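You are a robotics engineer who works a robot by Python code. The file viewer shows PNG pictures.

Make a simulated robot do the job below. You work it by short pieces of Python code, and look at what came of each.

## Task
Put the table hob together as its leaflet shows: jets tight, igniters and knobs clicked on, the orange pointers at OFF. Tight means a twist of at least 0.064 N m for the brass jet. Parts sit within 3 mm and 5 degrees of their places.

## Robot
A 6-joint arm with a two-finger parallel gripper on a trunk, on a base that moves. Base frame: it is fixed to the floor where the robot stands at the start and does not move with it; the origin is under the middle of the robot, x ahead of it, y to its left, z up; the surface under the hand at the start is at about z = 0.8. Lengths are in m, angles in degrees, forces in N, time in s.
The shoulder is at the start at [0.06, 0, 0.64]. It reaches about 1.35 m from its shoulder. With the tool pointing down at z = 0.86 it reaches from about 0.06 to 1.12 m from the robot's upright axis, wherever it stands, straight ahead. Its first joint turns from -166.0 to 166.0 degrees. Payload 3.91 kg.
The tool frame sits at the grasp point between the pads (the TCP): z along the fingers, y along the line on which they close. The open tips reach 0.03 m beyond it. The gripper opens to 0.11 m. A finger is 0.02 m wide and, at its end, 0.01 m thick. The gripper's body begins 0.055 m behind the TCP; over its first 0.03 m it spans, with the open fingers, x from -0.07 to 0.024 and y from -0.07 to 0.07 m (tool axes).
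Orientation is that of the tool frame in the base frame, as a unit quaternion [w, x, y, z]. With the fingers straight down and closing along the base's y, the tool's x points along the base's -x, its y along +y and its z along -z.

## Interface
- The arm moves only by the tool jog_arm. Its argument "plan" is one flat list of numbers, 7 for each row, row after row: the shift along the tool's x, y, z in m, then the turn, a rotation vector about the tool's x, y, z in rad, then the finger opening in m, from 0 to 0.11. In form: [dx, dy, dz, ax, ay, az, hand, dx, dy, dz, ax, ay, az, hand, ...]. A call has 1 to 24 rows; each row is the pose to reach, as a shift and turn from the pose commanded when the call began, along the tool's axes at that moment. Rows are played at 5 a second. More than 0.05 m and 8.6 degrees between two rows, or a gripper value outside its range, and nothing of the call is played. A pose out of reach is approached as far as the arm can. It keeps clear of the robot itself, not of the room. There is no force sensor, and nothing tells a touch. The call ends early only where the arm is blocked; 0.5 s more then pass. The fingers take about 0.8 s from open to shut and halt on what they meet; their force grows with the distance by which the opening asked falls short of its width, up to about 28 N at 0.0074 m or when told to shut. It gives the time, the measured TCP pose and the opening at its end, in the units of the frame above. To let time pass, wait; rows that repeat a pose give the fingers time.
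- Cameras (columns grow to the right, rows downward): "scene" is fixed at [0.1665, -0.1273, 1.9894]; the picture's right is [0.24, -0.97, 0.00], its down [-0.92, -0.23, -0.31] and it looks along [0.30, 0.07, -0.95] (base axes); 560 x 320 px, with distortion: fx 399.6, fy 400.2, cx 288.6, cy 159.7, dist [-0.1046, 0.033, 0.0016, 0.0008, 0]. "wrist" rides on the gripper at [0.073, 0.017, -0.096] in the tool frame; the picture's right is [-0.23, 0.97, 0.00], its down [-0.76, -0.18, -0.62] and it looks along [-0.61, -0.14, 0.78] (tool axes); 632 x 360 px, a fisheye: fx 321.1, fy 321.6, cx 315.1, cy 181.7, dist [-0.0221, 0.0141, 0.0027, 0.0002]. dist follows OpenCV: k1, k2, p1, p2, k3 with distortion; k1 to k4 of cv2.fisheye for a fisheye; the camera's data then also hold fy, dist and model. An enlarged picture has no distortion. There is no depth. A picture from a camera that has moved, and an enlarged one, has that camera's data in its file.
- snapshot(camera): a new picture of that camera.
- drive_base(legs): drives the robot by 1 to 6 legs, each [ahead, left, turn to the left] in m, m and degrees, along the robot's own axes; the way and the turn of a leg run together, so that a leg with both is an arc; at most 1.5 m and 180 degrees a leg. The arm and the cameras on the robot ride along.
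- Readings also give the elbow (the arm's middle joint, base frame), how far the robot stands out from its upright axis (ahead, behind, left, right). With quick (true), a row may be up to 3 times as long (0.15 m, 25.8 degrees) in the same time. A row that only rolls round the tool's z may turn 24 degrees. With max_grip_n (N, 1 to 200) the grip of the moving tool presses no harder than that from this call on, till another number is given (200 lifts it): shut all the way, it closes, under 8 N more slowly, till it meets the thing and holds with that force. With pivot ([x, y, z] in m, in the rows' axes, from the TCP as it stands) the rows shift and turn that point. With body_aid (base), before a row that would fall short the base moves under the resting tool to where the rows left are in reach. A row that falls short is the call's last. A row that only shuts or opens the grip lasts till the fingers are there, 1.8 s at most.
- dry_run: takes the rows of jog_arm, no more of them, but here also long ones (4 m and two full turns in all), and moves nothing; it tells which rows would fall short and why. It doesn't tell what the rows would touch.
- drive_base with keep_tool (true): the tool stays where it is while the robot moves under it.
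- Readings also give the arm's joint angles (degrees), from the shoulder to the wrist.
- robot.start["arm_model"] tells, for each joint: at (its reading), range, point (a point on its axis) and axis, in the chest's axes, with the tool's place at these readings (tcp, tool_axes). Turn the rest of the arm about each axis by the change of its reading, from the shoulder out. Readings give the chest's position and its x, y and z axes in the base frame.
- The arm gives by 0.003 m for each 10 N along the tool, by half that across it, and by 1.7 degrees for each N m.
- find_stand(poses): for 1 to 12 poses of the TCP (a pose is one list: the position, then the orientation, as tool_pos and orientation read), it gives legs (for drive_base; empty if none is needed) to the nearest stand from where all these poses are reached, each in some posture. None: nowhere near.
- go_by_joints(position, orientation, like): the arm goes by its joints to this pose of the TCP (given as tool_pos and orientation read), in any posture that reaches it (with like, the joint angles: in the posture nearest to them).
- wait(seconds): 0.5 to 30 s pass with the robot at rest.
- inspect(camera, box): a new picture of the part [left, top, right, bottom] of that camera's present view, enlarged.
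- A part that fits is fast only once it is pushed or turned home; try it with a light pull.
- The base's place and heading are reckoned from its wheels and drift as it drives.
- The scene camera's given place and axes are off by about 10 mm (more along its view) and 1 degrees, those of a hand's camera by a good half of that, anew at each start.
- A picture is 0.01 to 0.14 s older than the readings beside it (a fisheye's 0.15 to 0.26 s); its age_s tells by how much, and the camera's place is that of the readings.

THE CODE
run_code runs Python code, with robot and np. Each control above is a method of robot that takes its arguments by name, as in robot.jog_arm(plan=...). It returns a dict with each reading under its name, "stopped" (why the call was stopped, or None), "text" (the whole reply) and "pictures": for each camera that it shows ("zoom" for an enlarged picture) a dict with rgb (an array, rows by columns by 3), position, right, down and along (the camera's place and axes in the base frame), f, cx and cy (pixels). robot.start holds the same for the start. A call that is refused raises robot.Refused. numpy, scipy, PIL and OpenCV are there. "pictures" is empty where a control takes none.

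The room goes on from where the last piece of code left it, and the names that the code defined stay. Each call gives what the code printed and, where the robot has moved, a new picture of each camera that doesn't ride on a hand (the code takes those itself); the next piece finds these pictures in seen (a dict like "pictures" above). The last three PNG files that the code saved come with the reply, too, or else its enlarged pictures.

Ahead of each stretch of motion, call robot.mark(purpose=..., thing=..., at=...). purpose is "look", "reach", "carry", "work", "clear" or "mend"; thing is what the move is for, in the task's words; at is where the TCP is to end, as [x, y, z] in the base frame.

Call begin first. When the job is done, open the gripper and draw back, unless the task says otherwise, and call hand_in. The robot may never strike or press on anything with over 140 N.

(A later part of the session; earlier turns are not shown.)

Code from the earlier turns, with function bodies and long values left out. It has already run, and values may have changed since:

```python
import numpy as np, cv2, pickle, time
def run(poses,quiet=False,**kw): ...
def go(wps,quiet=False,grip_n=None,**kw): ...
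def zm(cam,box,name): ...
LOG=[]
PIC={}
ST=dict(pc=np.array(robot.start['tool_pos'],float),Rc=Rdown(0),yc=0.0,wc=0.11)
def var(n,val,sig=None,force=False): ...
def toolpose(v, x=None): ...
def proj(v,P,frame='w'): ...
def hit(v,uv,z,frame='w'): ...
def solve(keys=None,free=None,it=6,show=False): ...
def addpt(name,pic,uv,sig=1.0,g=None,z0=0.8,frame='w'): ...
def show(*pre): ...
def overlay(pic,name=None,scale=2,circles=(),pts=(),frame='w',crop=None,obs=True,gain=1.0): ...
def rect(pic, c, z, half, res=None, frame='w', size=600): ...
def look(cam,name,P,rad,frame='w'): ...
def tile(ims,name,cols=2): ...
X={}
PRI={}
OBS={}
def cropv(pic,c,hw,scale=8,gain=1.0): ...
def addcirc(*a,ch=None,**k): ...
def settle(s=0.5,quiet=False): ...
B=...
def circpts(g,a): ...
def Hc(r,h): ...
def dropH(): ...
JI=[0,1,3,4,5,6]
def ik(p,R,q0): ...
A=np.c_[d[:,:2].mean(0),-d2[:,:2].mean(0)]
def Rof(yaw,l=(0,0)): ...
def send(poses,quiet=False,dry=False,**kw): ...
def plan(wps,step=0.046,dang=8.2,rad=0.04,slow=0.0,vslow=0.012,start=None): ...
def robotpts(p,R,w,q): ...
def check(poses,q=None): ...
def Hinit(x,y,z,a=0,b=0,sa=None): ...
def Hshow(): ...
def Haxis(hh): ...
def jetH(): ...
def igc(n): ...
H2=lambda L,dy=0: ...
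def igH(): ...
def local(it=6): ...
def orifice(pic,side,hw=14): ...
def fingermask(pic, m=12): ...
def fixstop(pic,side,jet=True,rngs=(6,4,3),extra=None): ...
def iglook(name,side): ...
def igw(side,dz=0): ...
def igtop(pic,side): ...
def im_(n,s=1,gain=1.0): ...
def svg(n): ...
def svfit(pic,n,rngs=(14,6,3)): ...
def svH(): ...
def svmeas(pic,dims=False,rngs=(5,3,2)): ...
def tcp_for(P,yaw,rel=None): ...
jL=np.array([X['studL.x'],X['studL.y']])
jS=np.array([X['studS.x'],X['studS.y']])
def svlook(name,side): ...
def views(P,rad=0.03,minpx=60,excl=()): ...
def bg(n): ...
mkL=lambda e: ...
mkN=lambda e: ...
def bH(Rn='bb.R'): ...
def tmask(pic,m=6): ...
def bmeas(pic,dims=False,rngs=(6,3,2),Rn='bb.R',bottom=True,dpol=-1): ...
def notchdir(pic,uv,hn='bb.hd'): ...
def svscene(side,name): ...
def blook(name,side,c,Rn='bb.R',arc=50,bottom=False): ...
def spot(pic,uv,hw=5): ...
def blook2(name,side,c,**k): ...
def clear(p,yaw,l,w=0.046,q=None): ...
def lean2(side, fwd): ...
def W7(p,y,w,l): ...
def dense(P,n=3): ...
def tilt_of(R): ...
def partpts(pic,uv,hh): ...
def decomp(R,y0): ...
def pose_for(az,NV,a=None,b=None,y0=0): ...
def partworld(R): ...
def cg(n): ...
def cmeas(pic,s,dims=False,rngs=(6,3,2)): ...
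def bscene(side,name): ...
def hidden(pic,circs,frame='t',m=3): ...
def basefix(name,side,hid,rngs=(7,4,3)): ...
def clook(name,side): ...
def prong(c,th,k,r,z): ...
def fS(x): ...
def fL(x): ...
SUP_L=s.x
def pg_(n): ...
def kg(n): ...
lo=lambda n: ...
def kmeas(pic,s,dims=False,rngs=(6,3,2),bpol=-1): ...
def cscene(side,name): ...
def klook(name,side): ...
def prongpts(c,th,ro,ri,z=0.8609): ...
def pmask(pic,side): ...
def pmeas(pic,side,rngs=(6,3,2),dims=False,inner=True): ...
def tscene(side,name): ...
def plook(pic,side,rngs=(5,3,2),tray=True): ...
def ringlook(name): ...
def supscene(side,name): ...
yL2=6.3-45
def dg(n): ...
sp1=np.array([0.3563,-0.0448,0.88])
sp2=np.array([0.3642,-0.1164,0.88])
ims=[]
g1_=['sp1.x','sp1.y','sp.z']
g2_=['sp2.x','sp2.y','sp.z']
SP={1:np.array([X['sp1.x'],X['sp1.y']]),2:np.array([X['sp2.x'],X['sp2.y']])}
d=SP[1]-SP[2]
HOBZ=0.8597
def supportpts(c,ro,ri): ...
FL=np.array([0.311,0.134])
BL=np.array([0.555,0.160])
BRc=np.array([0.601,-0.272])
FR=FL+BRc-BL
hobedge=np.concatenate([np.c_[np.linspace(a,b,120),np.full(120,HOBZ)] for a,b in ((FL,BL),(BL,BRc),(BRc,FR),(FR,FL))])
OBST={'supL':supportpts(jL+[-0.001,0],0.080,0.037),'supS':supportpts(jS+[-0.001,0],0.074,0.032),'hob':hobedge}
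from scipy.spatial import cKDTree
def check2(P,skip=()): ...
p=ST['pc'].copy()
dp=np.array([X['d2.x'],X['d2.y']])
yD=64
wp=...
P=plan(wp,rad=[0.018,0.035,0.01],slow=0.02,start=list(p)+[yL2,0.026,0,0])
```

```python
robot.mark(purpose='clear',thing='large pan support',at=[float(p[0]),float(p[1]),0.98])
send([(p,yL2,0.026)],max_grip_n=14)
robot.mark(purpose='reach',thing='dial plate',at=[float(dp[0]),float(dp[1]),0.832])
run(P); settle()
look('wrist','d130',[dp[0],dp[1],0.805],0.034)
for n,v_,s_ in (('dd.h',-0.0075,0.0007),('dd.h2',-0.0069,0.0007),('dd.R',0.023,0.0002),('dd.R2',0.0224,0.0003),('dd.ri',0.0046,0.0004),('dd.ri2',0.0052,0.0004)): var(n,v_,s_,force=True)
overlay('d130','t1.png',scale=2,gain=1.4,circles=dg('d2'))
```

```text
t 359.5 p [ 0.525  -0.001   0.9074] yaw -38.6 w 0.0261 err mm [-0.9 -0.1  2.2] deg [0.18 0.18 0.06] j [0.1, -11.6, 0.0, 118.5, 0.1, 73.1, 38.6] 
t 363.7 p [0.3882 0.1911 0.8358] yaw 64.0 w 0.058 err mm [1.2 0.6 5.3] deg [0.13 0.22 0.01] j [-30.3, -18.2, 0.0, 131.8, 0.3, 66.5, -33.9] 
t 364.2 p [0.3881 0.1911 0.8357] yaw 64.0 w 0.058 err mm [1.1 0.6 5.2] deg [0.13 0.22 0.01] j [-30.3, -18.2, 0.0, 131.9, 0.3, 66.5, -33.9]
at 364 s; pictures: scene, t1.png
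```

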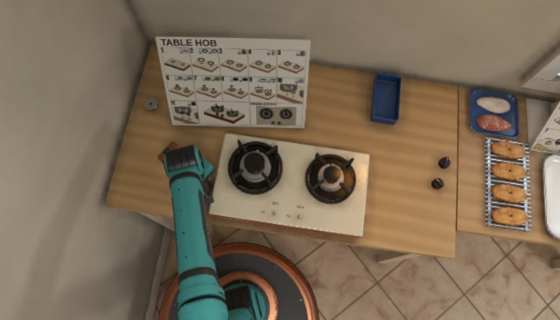

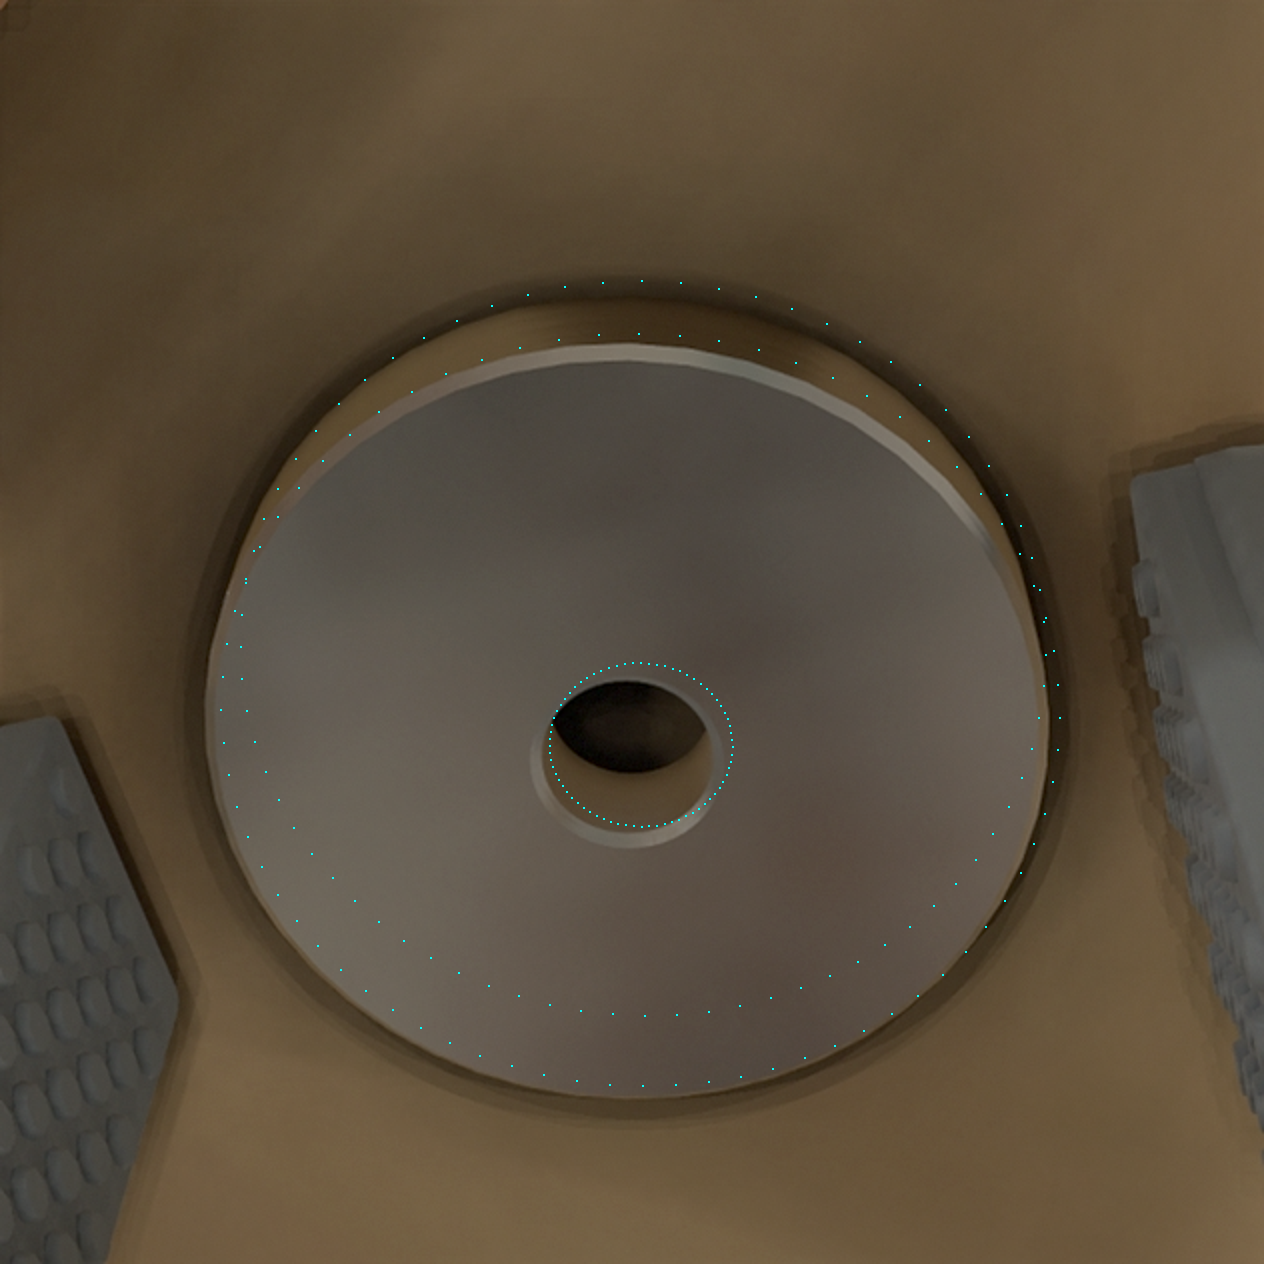

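```python
def dmeas(pic,dims=False,rngs=(8,4,2),table=True):
    mk=tmask(pic); W_=(1,0,-1)
    for rng in rngs:
        addcirc('H1',pic,Hc('dd.R2','dd.h'),rng,pol=-1 if table else 0,arc=('far',55),frame='t',mask=mk)
        addcirc('H2',pic,Hc('dd.R','dd.h2'),min(rng,5),pol=-1,arc=('near',50),frame='t',mask=mk,ch=(0,0,1))
        addcirc('H3',pic,Hc('dd.ri','dd.h2'),min(rng,5),pol=1,arc=('far',60),frame='t',mask=mk,ch=(0,0,1),n=40,sig=1.0)
        addcirc('H4',pic,Hc('dd.R',-0.0006),min(rng,4),pol=-1 if table else 0,arc=('near',50),frame='t',mask=mk,sig=1.0)
        solve(keys=[k for k in OBS if k.startswith('H')],free=lambda n:n.startswith('H.') or (dims and n.startswith('dd.')),it=8)
    Hshow()
pt,R=toolpose(PIC['d130']); rel=(np.r_[dp,0.8]-pt)@R; print(pt,rel)
dropH(); a_=tilt_of(R); Hinit(rel[0]-0.0007,rel[1]-0.0009,rel[2],a_[0],a_[1],sa=0.15); PRI['H.z']=(rel[2],0.0007)
dmeas('d130',dims=True,rngs=(6,4,3,2)); show('dd.')
overlay('d130','t1.png',scale=2,gain=1.4)
```

```text
[0.38788949 0.19176729 0.83530281] [0.00173869 0.00165132 0.03531321]
H [ 1.2   0.73 34.97] +- [0.3  0.1  0.59] tilt [0.3 0. ] +- [0.1 0.1]
dd. h=-0.0077(0.4) h2=-0.0071(0.2) R=0.0230(0.1) R2=0.0226(0.2) ri=0.0047(0.1) ri2=0.0052(0.0)
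at 364 s; pictures: t1.png
```

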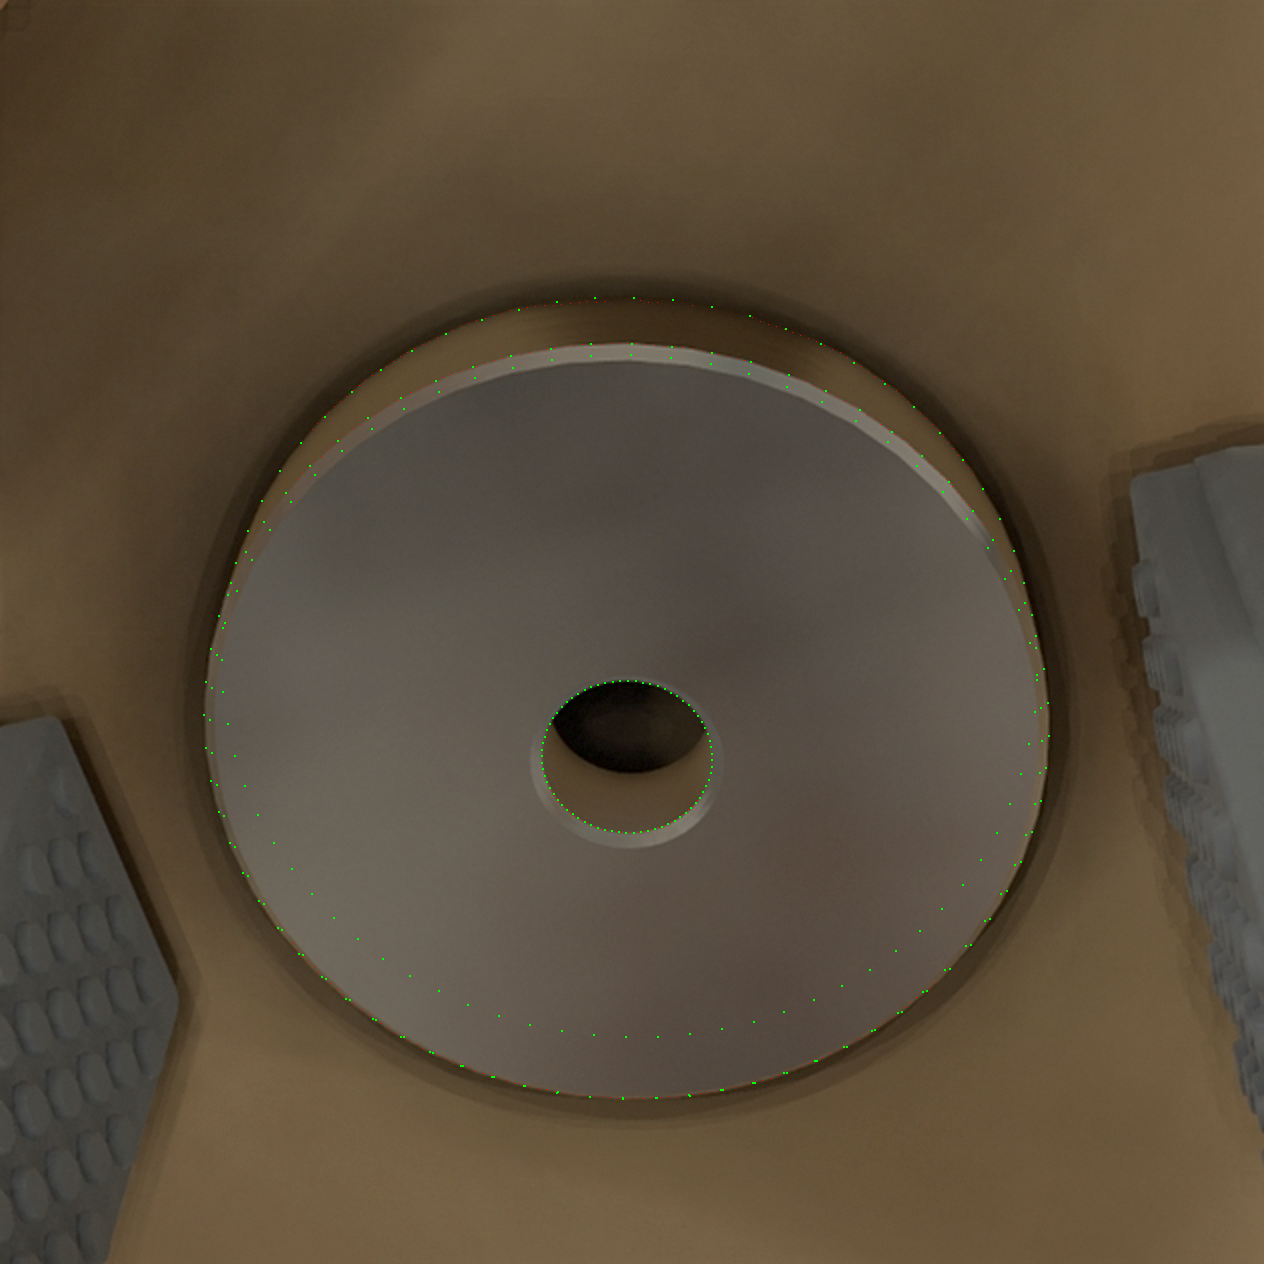

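```python
pd=ST['pc']+[-0.0008,-0.0004,-0.0025]
send([(pd,yD,0.054),(pd,yD,0)]); settle()
look('wrist','d131',[0,0,0.028],0.034,frame='t')
for k in [k for k in OBS if k.startswith('H')]: OBS.pop(k)
PRI.pop('H.z',None); X['H.y']=0; X['H.z']=ST['p'][2]-0.8005; X['H.x']=0.0006; dmeas('d131',rngs=(10,6,3,2)); overlay('d131','t1.png',scale=1,gain=1.4)
c=supscene('L','sPL'); overlay('sPL','t2.png',gain=1.5,pts=prongpts(c,51.2,SUP_L[3],SUP_L[4],0.8595+0.0609))
```

```text
t 365.2 p [0.3865 0.1905 0.8314] yaw 64.0 w 0.0446 err mm [0.3 0.4 3.4] deg [0.19 0.12 0.01] j [-30.2, -18.3, 0.0, 132.3, 0.2, 66.0, -33.9] 
t 365.7 p [0.3864 0.1905 0.8315] yaw 64.0 w 0.0446 err mm [0.2 0.4 3.5] deg [0.26 0.02 0.01] j [-30.2, -18.4, 0.0, 132.3, 0.2, 66.0, -33.9] 
H [-0.75  0.04 31.95] +- [0.08 0.04 0.15] tilt [0.2 0.1] +- [0.1 0.1]
L ring - jet [-0.82  0.38] r 0.07996419506659323
at 366 s; pictures: scene, t1.png, t2.png
```

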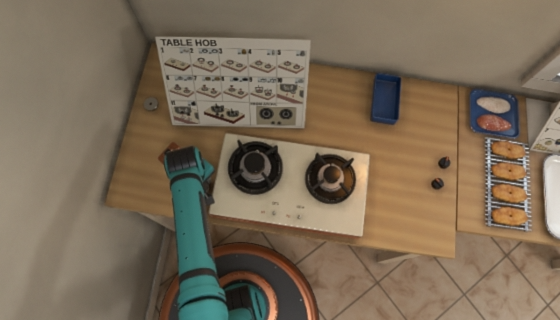

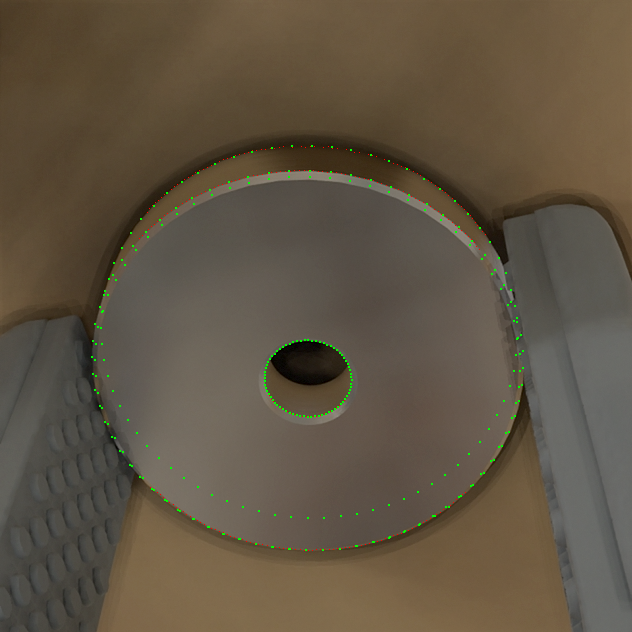

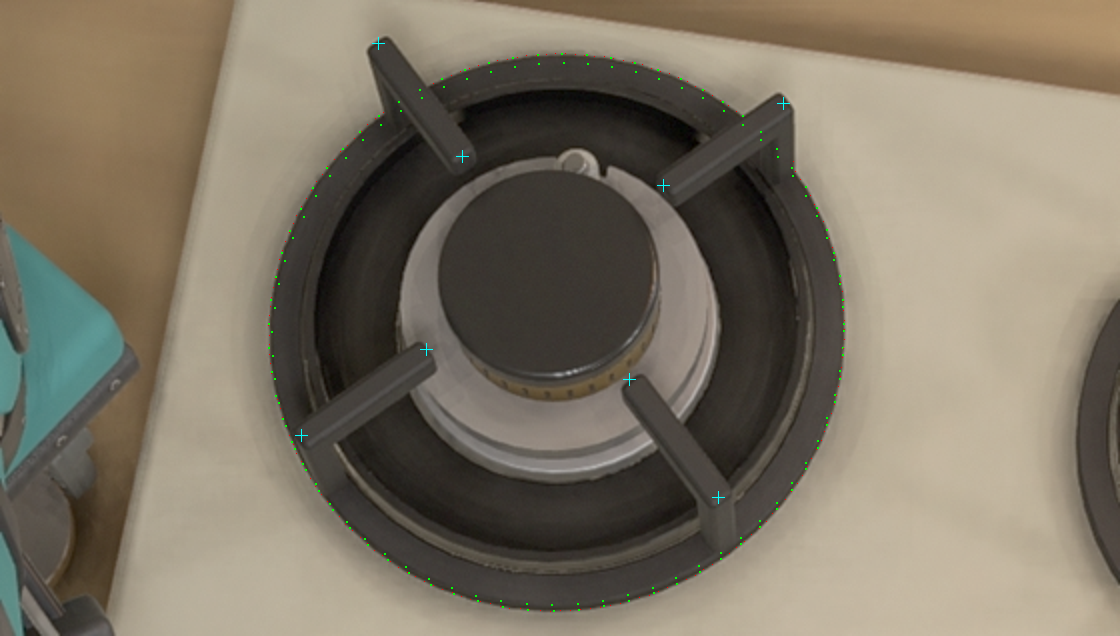

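```python
import inspect
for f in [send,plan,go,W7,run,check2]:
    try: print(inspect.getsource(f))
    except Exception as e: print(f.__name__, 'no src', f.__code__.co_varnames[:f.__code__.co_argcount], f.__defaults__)
print({k:round(v,4) for k,v in X.items() if k.startswith(('sp','dd.','d1','d2','d.','H.'))})
from PIL import Image
Image.fromarray(PIC['sSP']['rgb']).save('a.png')
Image.fromarray(PIC['d131']['rgb']).save('b.png')
Image.fromarray(PIC['full305']['rgb']).resize((1264,720),Image.BICUBIC).save('c.png')
```

```text
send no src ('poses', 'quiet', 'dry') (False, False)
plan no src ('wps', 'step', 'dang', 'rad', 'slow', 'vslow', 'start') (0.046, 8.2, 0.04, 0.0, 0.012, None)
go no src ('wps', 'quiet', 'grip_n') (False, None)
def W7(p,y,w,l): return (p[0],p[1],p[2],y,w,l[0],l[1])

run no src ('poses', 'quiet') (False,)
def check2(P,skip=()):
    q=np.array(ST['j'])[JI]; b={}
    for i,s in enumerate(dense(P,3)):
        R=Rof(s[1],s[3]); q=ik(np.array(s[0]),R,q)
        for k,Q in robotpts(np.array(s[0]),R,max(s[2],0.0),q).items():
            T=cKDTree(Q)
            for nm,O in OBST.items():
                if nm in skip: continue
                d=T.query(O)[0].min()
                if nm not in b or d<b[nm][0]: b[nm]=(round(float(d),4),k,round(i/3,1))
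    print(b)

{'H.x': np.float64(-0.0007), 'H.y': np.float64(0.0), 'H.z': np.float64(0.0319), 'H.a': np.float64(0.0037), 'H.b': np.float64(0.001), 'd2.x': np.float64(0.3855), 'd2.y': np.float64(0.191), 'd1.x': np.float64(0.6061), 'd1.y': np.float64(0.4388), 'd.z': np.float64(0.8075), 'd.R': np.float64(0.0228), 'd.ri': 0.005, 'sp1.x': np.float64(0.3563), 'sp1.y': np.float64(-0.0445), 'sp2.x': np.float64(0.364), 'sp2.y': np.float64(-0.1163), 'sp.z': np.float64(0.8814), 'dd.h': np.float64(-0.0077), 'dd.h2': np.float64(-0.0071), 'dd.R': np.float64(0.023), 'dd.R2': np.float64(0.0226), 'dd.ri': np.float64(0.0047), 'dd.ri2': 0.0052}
at 366 s; pictures: a.png, b.png, c.png
```

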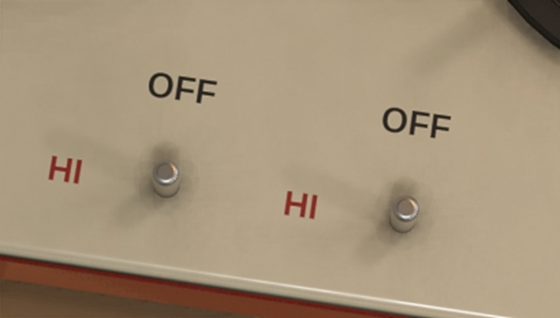

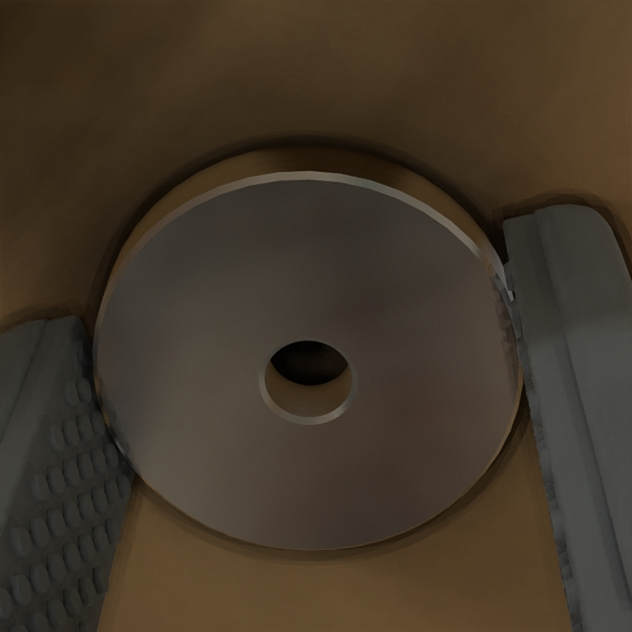

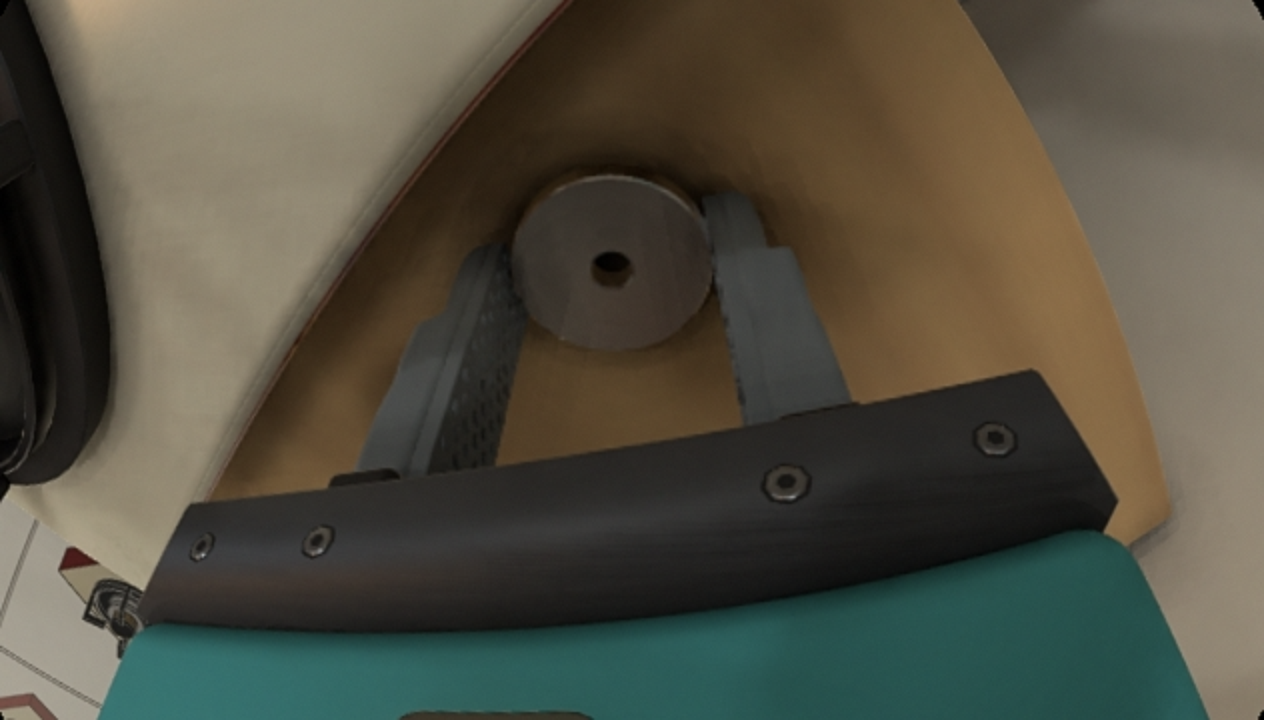

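```python
Image.fromarray(PIC['lf125']['rgb']).resize((1100,1100),Image.BICUBIC).save('a.png')
r=robot.snapshot(camera='scene')
Image.fromarray(r['pictures']['scene']['rgb']).resize((1400,800),Image.BICUBIC).save('b.png')
print(PIC['lf125']['rgb'].shape, list(OBST.keys()))
import dis
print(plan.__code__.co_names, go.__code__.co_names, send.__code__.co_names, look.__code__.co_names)
print(LOG[-3:])
```

```text
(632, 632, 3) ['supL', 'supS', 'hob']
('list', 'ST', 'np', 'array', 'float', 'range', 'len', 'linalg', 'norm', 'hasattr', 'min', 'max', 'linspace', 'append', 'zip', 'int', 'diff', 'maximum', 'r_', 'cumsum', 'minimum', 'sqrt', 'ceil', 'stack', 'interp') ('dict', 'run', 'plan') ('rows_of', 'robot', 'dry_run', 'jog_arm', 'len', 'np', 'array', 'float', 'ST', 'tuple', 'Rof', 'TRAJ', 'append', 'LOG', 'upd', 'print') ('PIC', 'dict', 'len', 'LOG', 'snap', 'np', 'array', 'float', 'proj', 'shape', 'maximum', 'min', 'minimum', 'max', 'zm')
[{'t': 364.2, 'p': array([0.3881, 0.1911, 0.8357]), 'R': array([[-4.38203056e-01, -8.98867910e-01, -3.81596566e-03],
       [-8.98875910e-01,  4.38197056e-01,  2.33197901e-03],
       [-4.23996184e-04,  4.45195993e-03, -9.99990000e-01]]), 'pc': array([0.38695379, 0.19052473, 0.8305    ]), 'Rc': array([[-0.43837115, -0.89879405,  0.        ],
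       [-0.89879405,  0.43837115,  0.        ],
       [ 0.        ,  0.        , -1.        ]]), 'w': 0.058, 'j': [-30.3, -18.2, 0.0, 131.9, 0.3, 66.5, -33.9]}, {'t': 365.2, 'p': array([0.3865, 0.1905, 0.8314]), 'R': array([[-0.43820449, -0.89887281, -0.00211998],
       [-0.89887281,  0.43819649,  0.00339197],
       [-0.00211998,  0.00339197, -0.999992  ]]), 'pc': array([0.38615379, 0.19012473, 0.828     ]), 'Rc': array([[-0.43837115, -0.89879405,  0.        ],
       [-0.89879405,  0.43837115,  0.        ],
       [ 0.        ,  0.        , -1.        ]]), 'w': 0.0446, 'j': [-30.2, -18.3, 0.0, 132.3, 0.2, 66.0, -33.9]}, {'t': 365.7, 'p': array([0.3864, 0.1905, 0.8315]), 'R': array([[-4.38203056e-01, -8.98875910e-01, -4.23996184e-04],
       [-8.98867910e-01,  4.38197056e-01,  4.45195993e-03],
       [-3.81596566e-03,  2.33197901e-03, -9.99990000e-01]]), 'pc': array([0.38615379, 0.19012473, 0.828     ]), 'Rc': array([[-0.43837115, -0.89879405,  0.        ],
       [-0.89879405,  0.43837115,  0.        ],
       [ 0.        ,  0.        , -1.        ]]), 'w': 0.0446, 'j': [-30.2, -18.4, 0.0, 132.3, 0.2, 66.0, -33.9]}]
at 366 s; pictures: a.png, b.png
```

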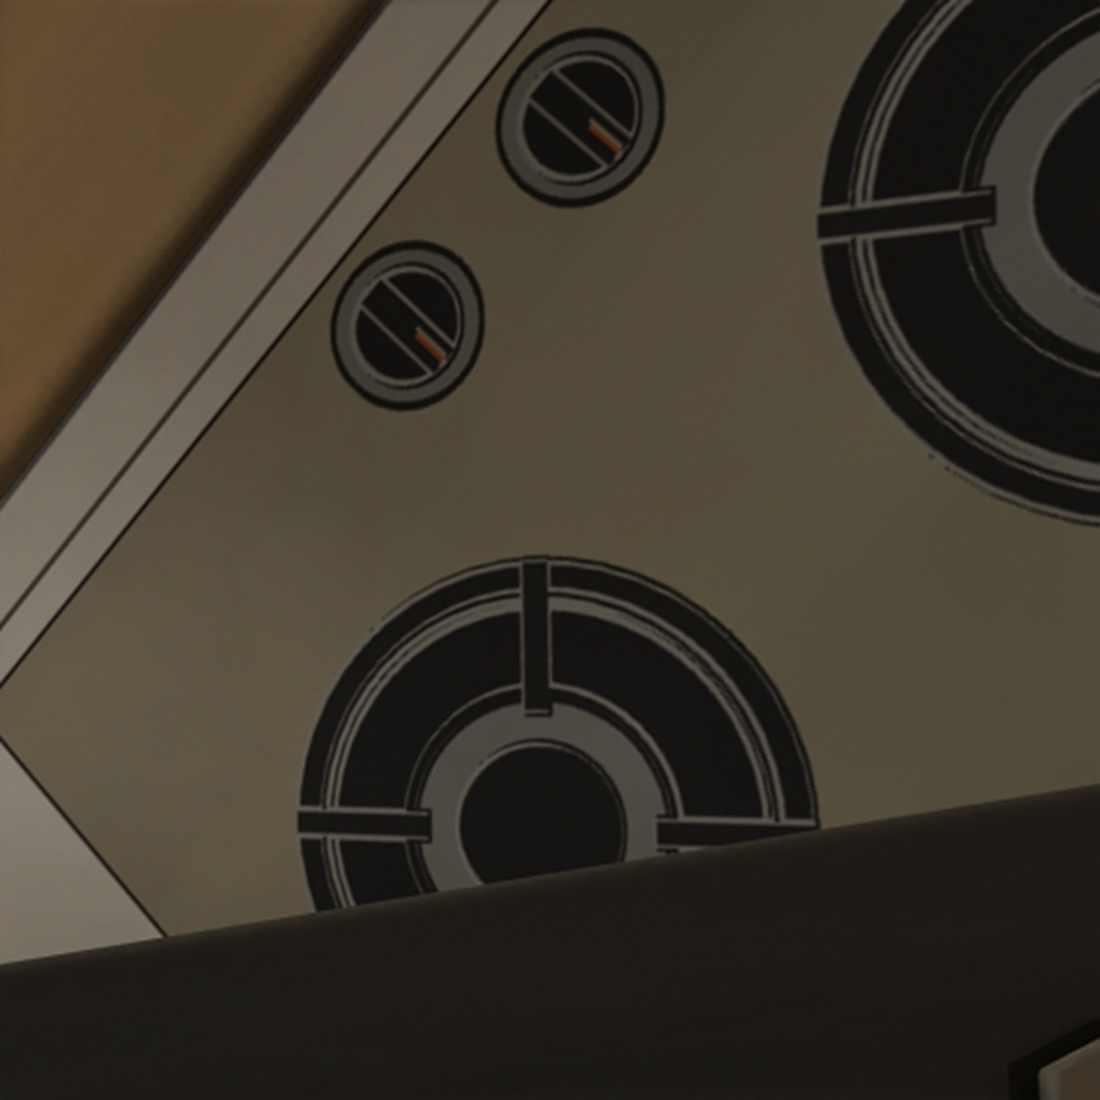

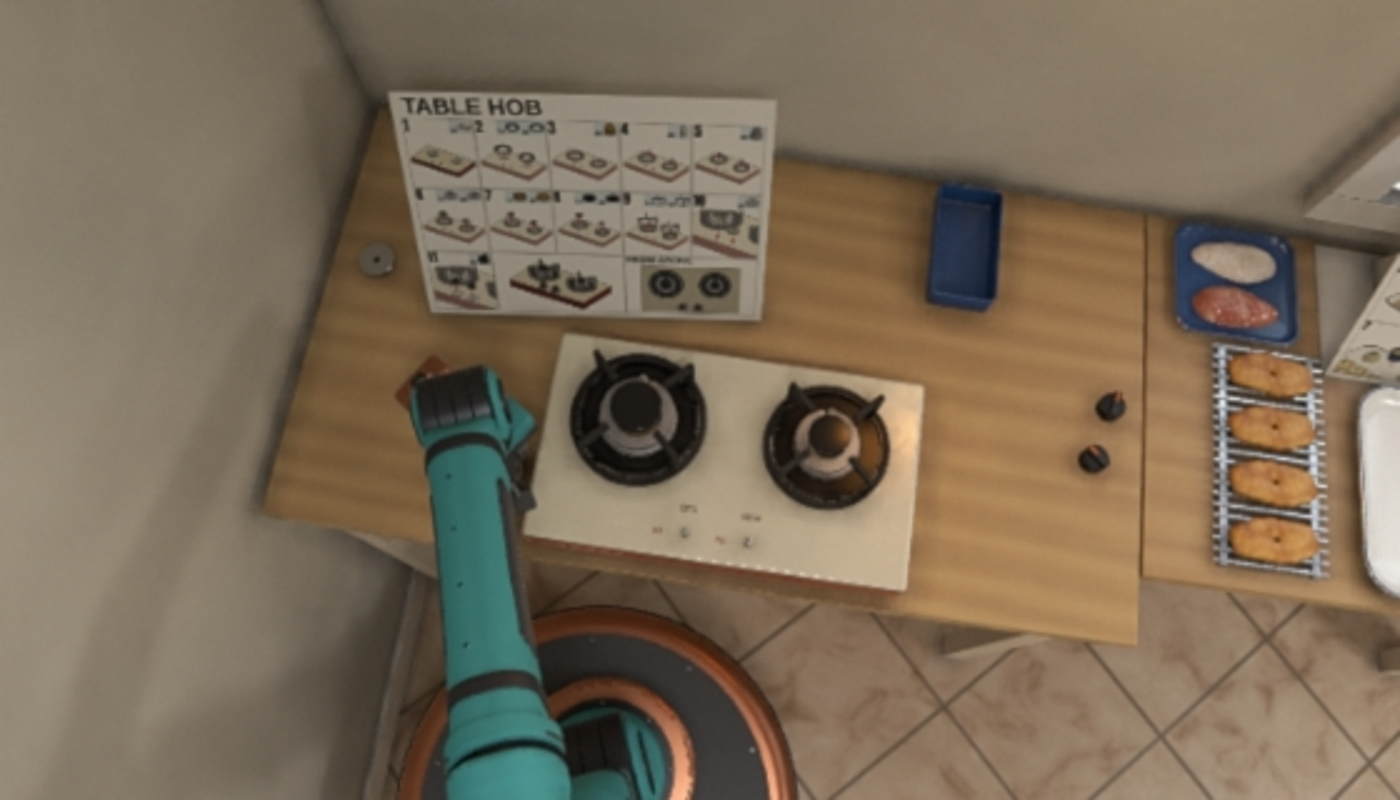

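```python
zm('scene',[268,72,312,108],'sL10'); zm('scene',[164,96,212,128],'sL11'); zm('scene',[410,150,474,196],'sKN')
for k,f in (('sL10','a.png'),('sL11','b.png'),('sKN','c.png')):
    im=Image.fromarray(PIC[k]['rgb']); im.resize((im.width*2,im.height*2),Image.BICUBIC).save(f); print(im.size)
```

```text
(560, 318)
(560, 318)
(560, 318)
at 366 s; pictures: a.png, b.png, c.png
```

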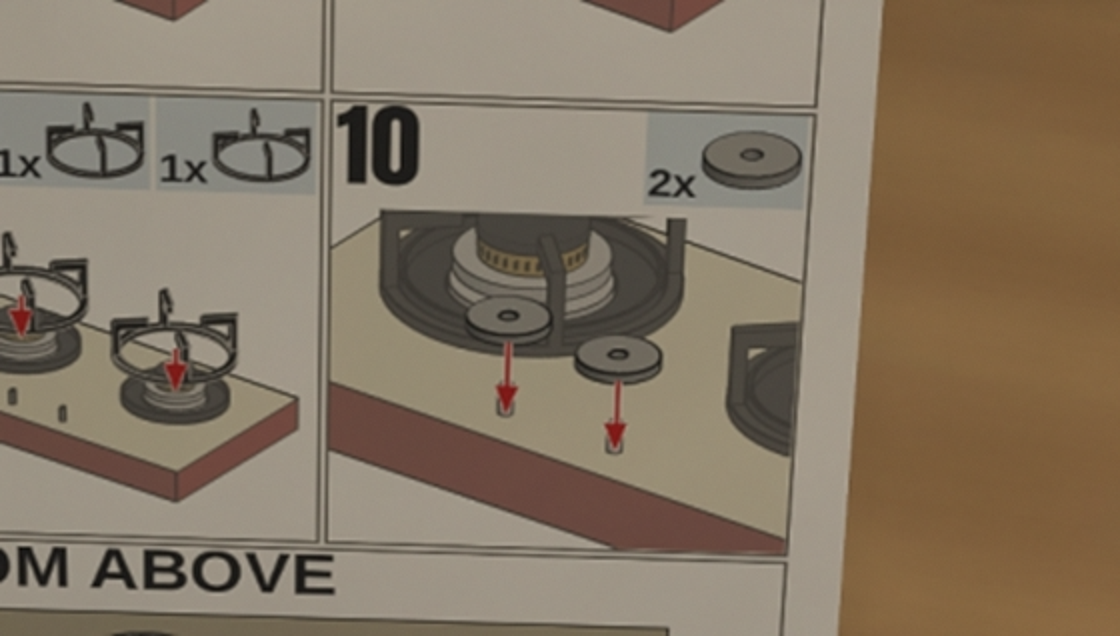

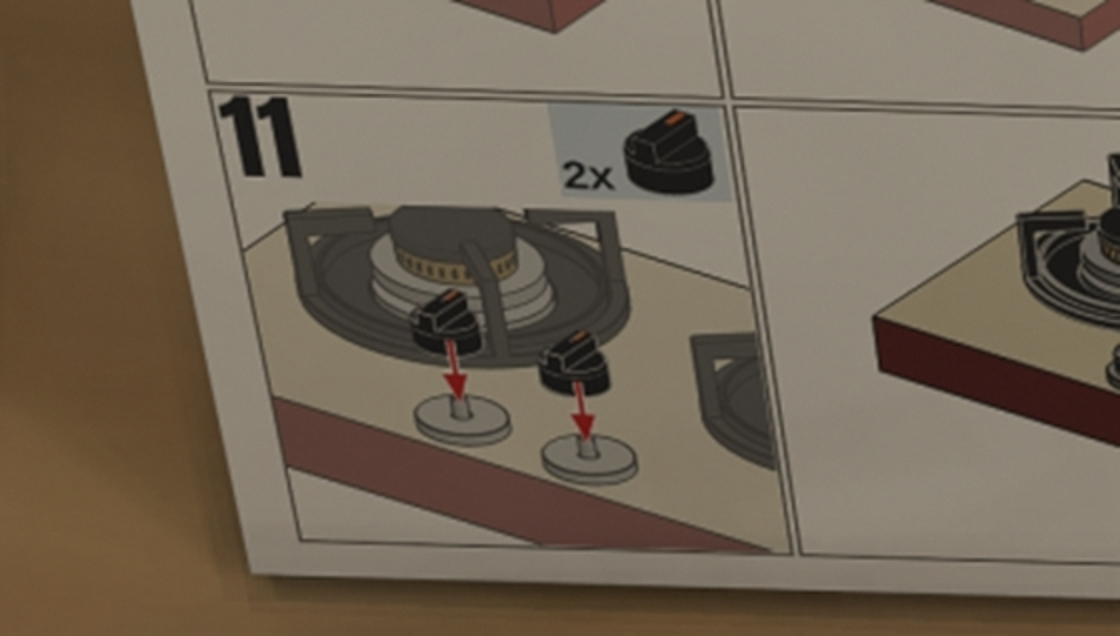

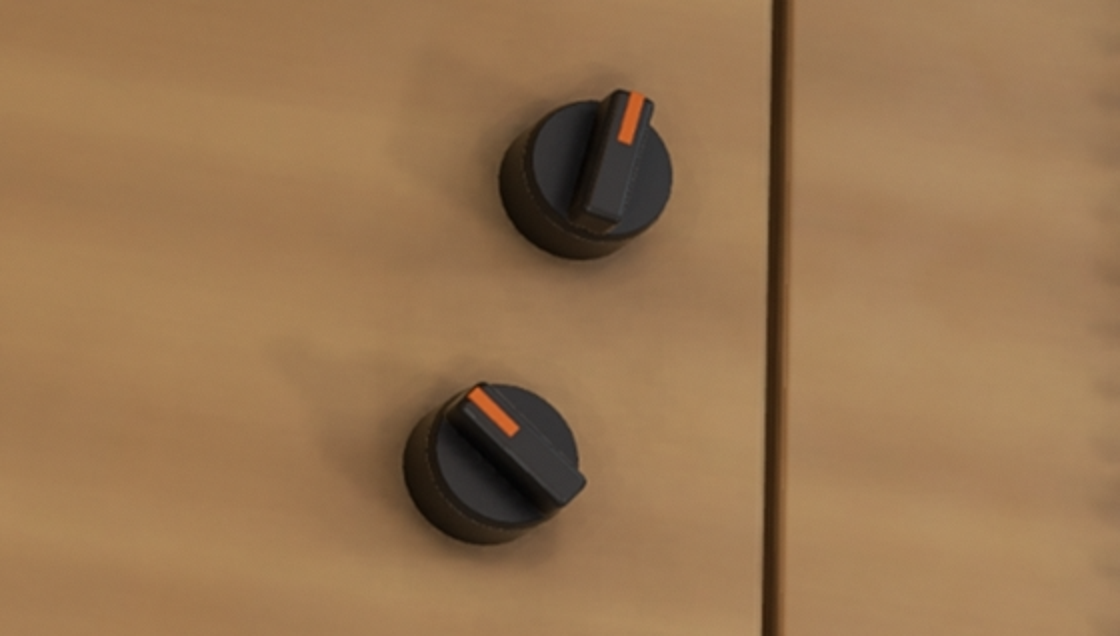

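```python
REL=Haxis(0); print(REL)
yP=20
pt=tcp_for([SP[1][0],SP[1][1],0.8814+0.004],yP,REL); print(pt)
hov=pt+np.array([0,0,-0.003])
wps=[(0.3855,0.1905,0.895,60,0),(0.348,0.095,0.925,42,0),(hov[0],hov[1],0.925,yP,0),(hov[0],hov[1],hov[2],yP,0)]
P=plan(wps,rad=0.03,slow=0.01)
for p in P: print(np.round(p[0],4),round(p[1],1),p[2])
check2(P); check(P)
```

```text
[-7.45626191e-04  4.03473711e-05  3.19461001e-02]
[ 0.35556356 -0.04477727  0.9173461 ]
[0.386  0.1902 0.8463] 62.9 0.0
[0.3839 0.1861 0.8855] 59.8 0.0
[0.3706 0.1527 0.9069] 52.9 0.0
[0.3557 0.1139 0.9189] 45.6 0.0
[0.3494 0.0718 0.9249] 38.4 0.0
[0.3516 0.0286 0.925 ] 31.6 0.0
[ 0.3539 -0.0138  0.925 ] 24.9 0.0
[ 0.3552 -0.0386  0.9221] 21.0 0.0
[ 0.3556 -0.0448  0.9143] 20.0 0.0
{'supL': (0.0361, 'fing', 3.3), 'supS': (0.0739, 'body', 8.0), 'hob': (0.0149, 'fing', 1.7)}
9 rows {'wall': (0.1831, 'copper', 0), 'back': (0.3955, 'copper', 1), 'leaf': (0.1334, 'copper', 0)} j7 -33..-24 end [  8.6 -29.  130.3  -0.   78.6 -28.6]
at 366 s; pictures: none, as the robot has not moved
```

```python
wps=[(0.3855,0.1905,0.905,60,0),(0.348,0.095,0.926,42,0),(hov[0],hov[1],0.926,yP,0),(hov[0],hov[1],hov[2],yP,0)]
P=plan(wps,rad=0.03,slow=0.01); check2(P)
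robot.mark(purpose='carry',thing='dial plate to the left spindle',at=[float(hov[0]),float(hov[1]),0.8917])
run(P); settle()
look('wrist','d132',[SP[1][0],SP[1][1],0.888],0.04)
look('wrist','d132b',[(SP[1][0]+SP[2][0])/2+0.01,SP[2][1]+0.012,0.865],0.045)
k=[k for k in PIC if k.startswith('full')][-1]; print(k)
Image.fromarray(PIC['d132']['rgb']).save('a.png'); Image.fromarray(PIC['d132b']['rgb']).save('b.png')
Image.fromarray(PIC[k]['rgb']).resize((1264,720),Image.BICUBIC).save('c.png')
```

```text
{'supL': (0.0356, 'fing', 3.3), 'supS': (0.0739, 'body', 8.0), 'hob': (0.0208, 'fing', 1.7)}
t 369.0 p [ 0.3552 -0.0432  0.9166] yaw 20.1 w 0.0446 err mm [-0.4  1.6  2.3] deg [0.11 0.02 0.15] j [8.4, -29.1, 0.0, 130.1, 0.1, 79.1, -28.5] 
t 369.5 p [ 0.3555 -0.0431  0.917 ] yaw 20.1 w 0.0446 err mm [-0.1  1.7  2.7] deg [0.11 0.02 0.15] j [8.4, -29.1, 0.0, 130.0, 0.1, 79.1, -28.4] 
full307
at 370 s; pictures: scene, a.png, b.png, c.png
```

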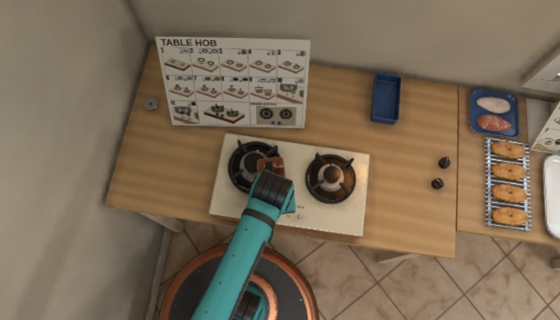

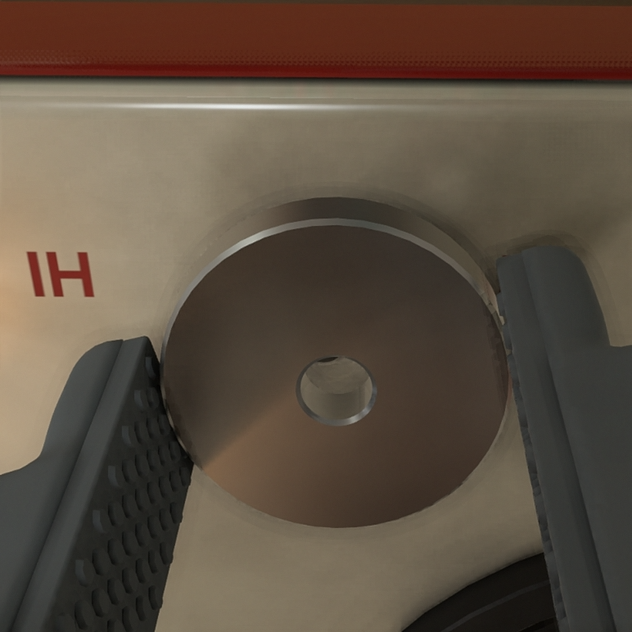

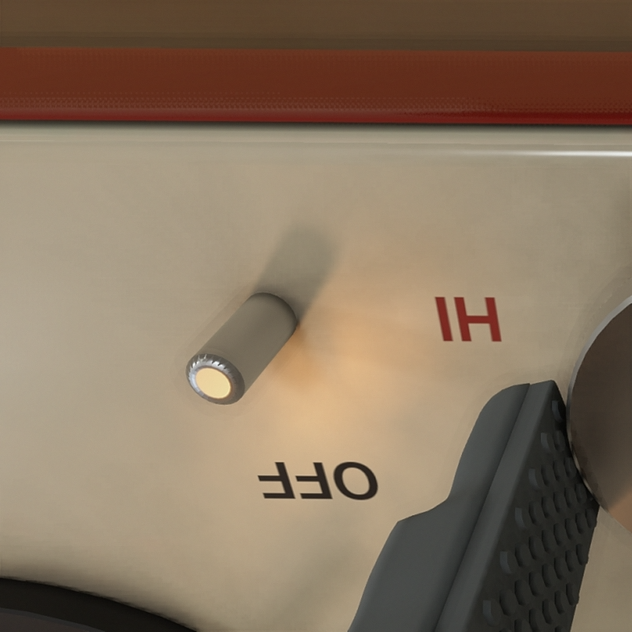

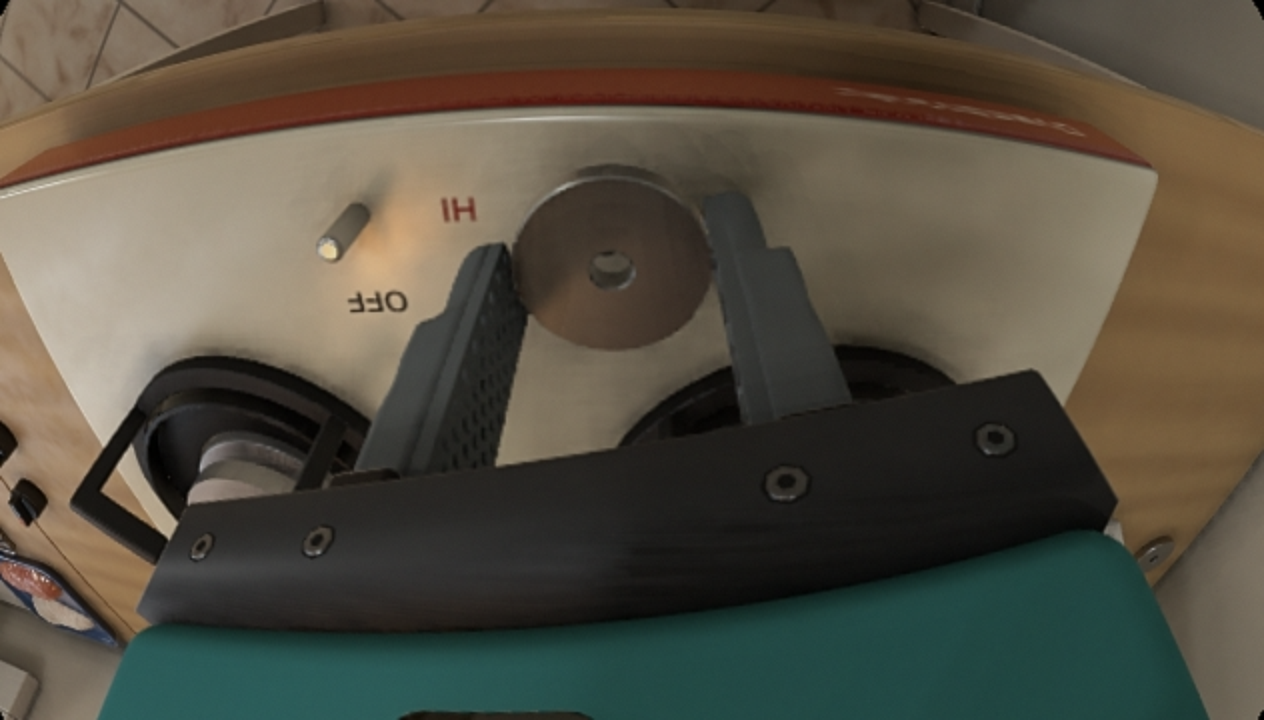

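```python
p=PIC['d132b']
print([k for k in OBS if 'sp' in k.lower()][:20])
for uv,z in (((213,382),0.8814),):
    print(hit(p,np.array([uv],float),z))
print(proj(p,[[SP[2][0],SP[2][1],0.8814],[SP[2][0],SP[2][1],0.8597]]))
def circ3(c,z,r,n=60):
    a=np.linspace(0,2*np.pi,n); return np.c_[c[0]+r*np.cos(a),c[1]+r*np.sin(a),np.full(n,z)]
from PIL import ImageDraw
def draw(pic,curves,file,crop=None,s=3,gain=1.0,frame='w'):
    a=np.clip(pic['rgb'].astype(float)*gain,0,255).astype(np.uint8); im=Image.fromarray(a)
    if crop is None: crop=(0,0,im.width,im.height)
    im=im.crop(crop); im=im.resize((int(im.width*s),int(im.height*s)),Image.BICUBIC); d=ImageDraw.Draw(im)
    for C in curves:
        u=proj(pic,C) if frame=='w' else proj(pic,C,frame=frame)
        u=(u+0.5-np.array(crop[:2]))*s-0.5
        for q in u: d.ellipse([q[0]-1,q[1]-1,q[0]+1,q[1]+1],fill=(0,255,0))
    if file: im.save(file)
    return im
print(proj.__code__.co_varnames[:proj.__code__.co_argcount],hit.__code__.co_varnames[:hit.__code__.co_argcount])
draw(p,[circ3(SP[2],0.8814,0.0025),circ3(SP[2],0.8799,0.004),circ3(SP[2],0.8597,0.004)],'a.png',(160,260,340,430),5)
# rectified text
import cv2
c=(0.378,-0.098)
A=rect(PIC['sSP'],c,0.8597,0.04,size=640); B=rect(p,c,0.8597,0.04,size=640)
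print(type(A))
Image.fromarray(np.hstack([np.array(A),np.array(B)])).save('b.png')
```

```text
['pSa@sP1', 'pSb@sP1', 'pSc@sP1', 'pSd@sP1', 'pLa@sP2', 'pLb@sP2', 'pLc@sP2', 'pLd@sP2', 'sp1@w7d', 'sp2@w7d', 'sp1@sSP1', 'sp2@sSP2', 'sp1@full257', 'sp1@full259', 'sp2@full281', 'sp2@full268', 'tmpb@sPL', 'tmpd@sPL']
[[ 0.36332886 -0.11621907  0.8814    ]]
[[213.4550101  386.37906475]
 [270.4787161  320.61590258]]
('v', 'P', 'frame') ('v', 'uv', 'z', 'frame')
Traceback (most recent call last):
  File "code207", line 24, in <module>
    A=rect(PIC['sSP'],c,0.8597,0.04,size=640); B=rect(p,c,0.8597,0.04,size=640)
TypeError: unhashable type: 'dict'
at 370 s; pictures: a.png
```

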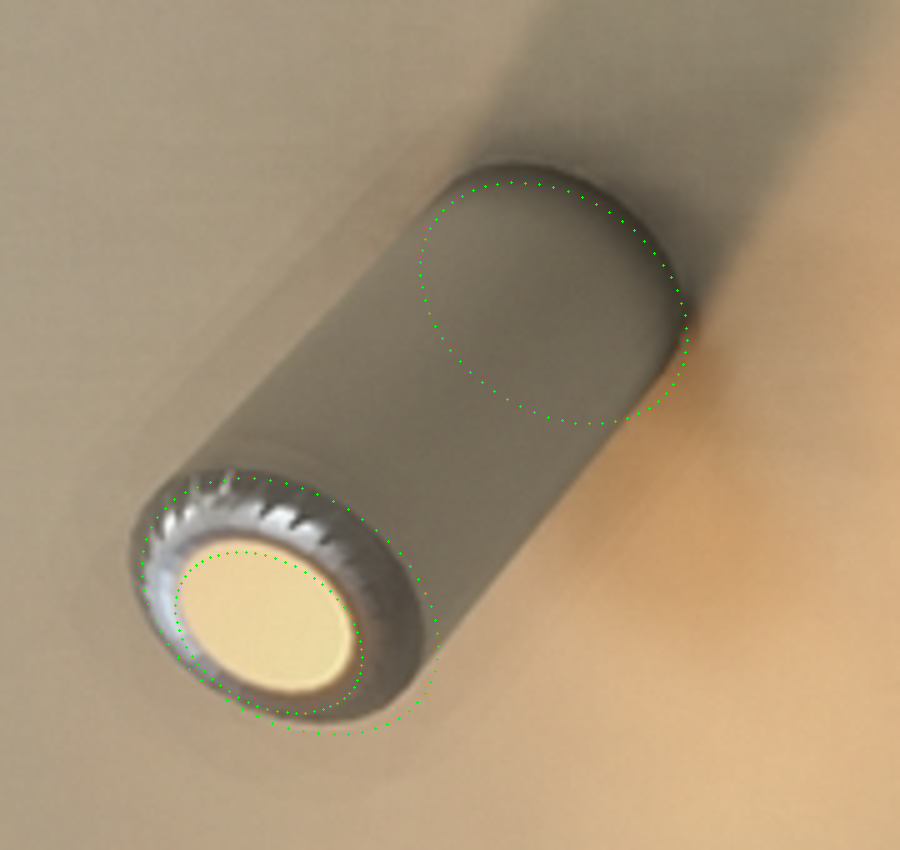

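```python
def rimg(name,c,z,half,res=0.0001):
    v=PIC[name]; n=int(round(2*half/res)); g=(np.arange(n)-(n-1)/2)*res
    # rows: -x ; cols: -y
    xx=c[0]-g[:,None]+0*g[None,:]; yy=c[1]-g[None,:]+0*g[:,None]
    u=proj(v,np.c_[xx.ravel(),yy.ravel(),np.full(n*n,z)]).reshape(n,n,2).astype(np.float32)
    return cv2.remap(v['rgb'],u[...,0],u[...,1],cv2.INTER_LINEAR)
def tmatch(ref,name,c,z=0.8597,half=0.010,srch=0.004,res=0.00005):
    A=rimg(ref,c,z,half,res)[...,1].astype(np.float32); B=rimg(name,c,z,half+srch,res)[...,1].astype(np.float32)
    B=cv2.GaussianBlur(B,(0,0),3)
    m=cv2.matchTemplate(B,A,cv2.TM_CCOEFF_NORMED); _,mx,_,loc=cv2.minMaxLoc(m)
    o=(m.shape[0]-1)/2
    return np.array([-(loc[1]-o)*res,-(loc[0]-o)*res]),mx
az=np.radians(6.1); ex=np.array([np.cos(az),np.sin(az)]); ey=np.array([-np.sin(az),np.cos(az)])
for ref in ('sSP','sSP2'):
  for nm,c in (('OFF2',np.array(SP[2][:2])+0.03*ex),('HI2',np.array(SP[2][:2])+0.03*ey)):
    d,mx=tmatch(ref,'d132b',c,half=0.0075 if nm=='HI2' else 0.01); print(ref,nm,(d*1000).round(2),round(mx,3))
d,mx=tmatch('sSP','d132',np.array(SP[2][:2])+0.03*ey,half=0.006,srch=0.002); print((d*1000).round(2),mx)
Image.fromarray(np.hstack([rimg('sSP',(0.378,-0.085),0.8597,0.055,0.00015),rimg('d132b',(0.378,-0.085),0.8597,0.055,0.00015)])).save('b.png')
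print(hit(p,np.array([[160+268/5-0.5,260+615/5-0.5]]),0.8814), SP)
# spindle tops in the scene zoom
a=draw(PIC['sSP'],[circ3(SP[1],0.8814,0.0025),circ3(SP[2],0.8814,0.0025),circ3(SP[1],0.8597,0.004),circ3(SP[2],0.8597,0.004)],'c.png',(140,150,440,250),5)
dropH(); dmeas('d132',rngs=(4,2),table=False)
```

```text
sSP OFF2 [-0.45 -0.15] 0.986
sSP HI2 [-0.4 -0.2] 0.988
sSP2 OFF2 [-0.4  -0.15] 0.742
sSP2 HI2 [-0.3 -0.2] 0.989
[-0.35 -0.15] 0.9919148683547974
[[ 0.36340692 -0.11622091  0.8814    ]] {1: array([ 0.35625042, -0.04448434]), 2: array([ 0.36402116, -0.11629399])}
H [-8.500e-01  1.000e-02  3.233e+01] +- [0.09 0.05 0.17] tilt [0.2 0.1] +- [0.1 0.1]
at 370 s; pictures: b.png, c.png
```

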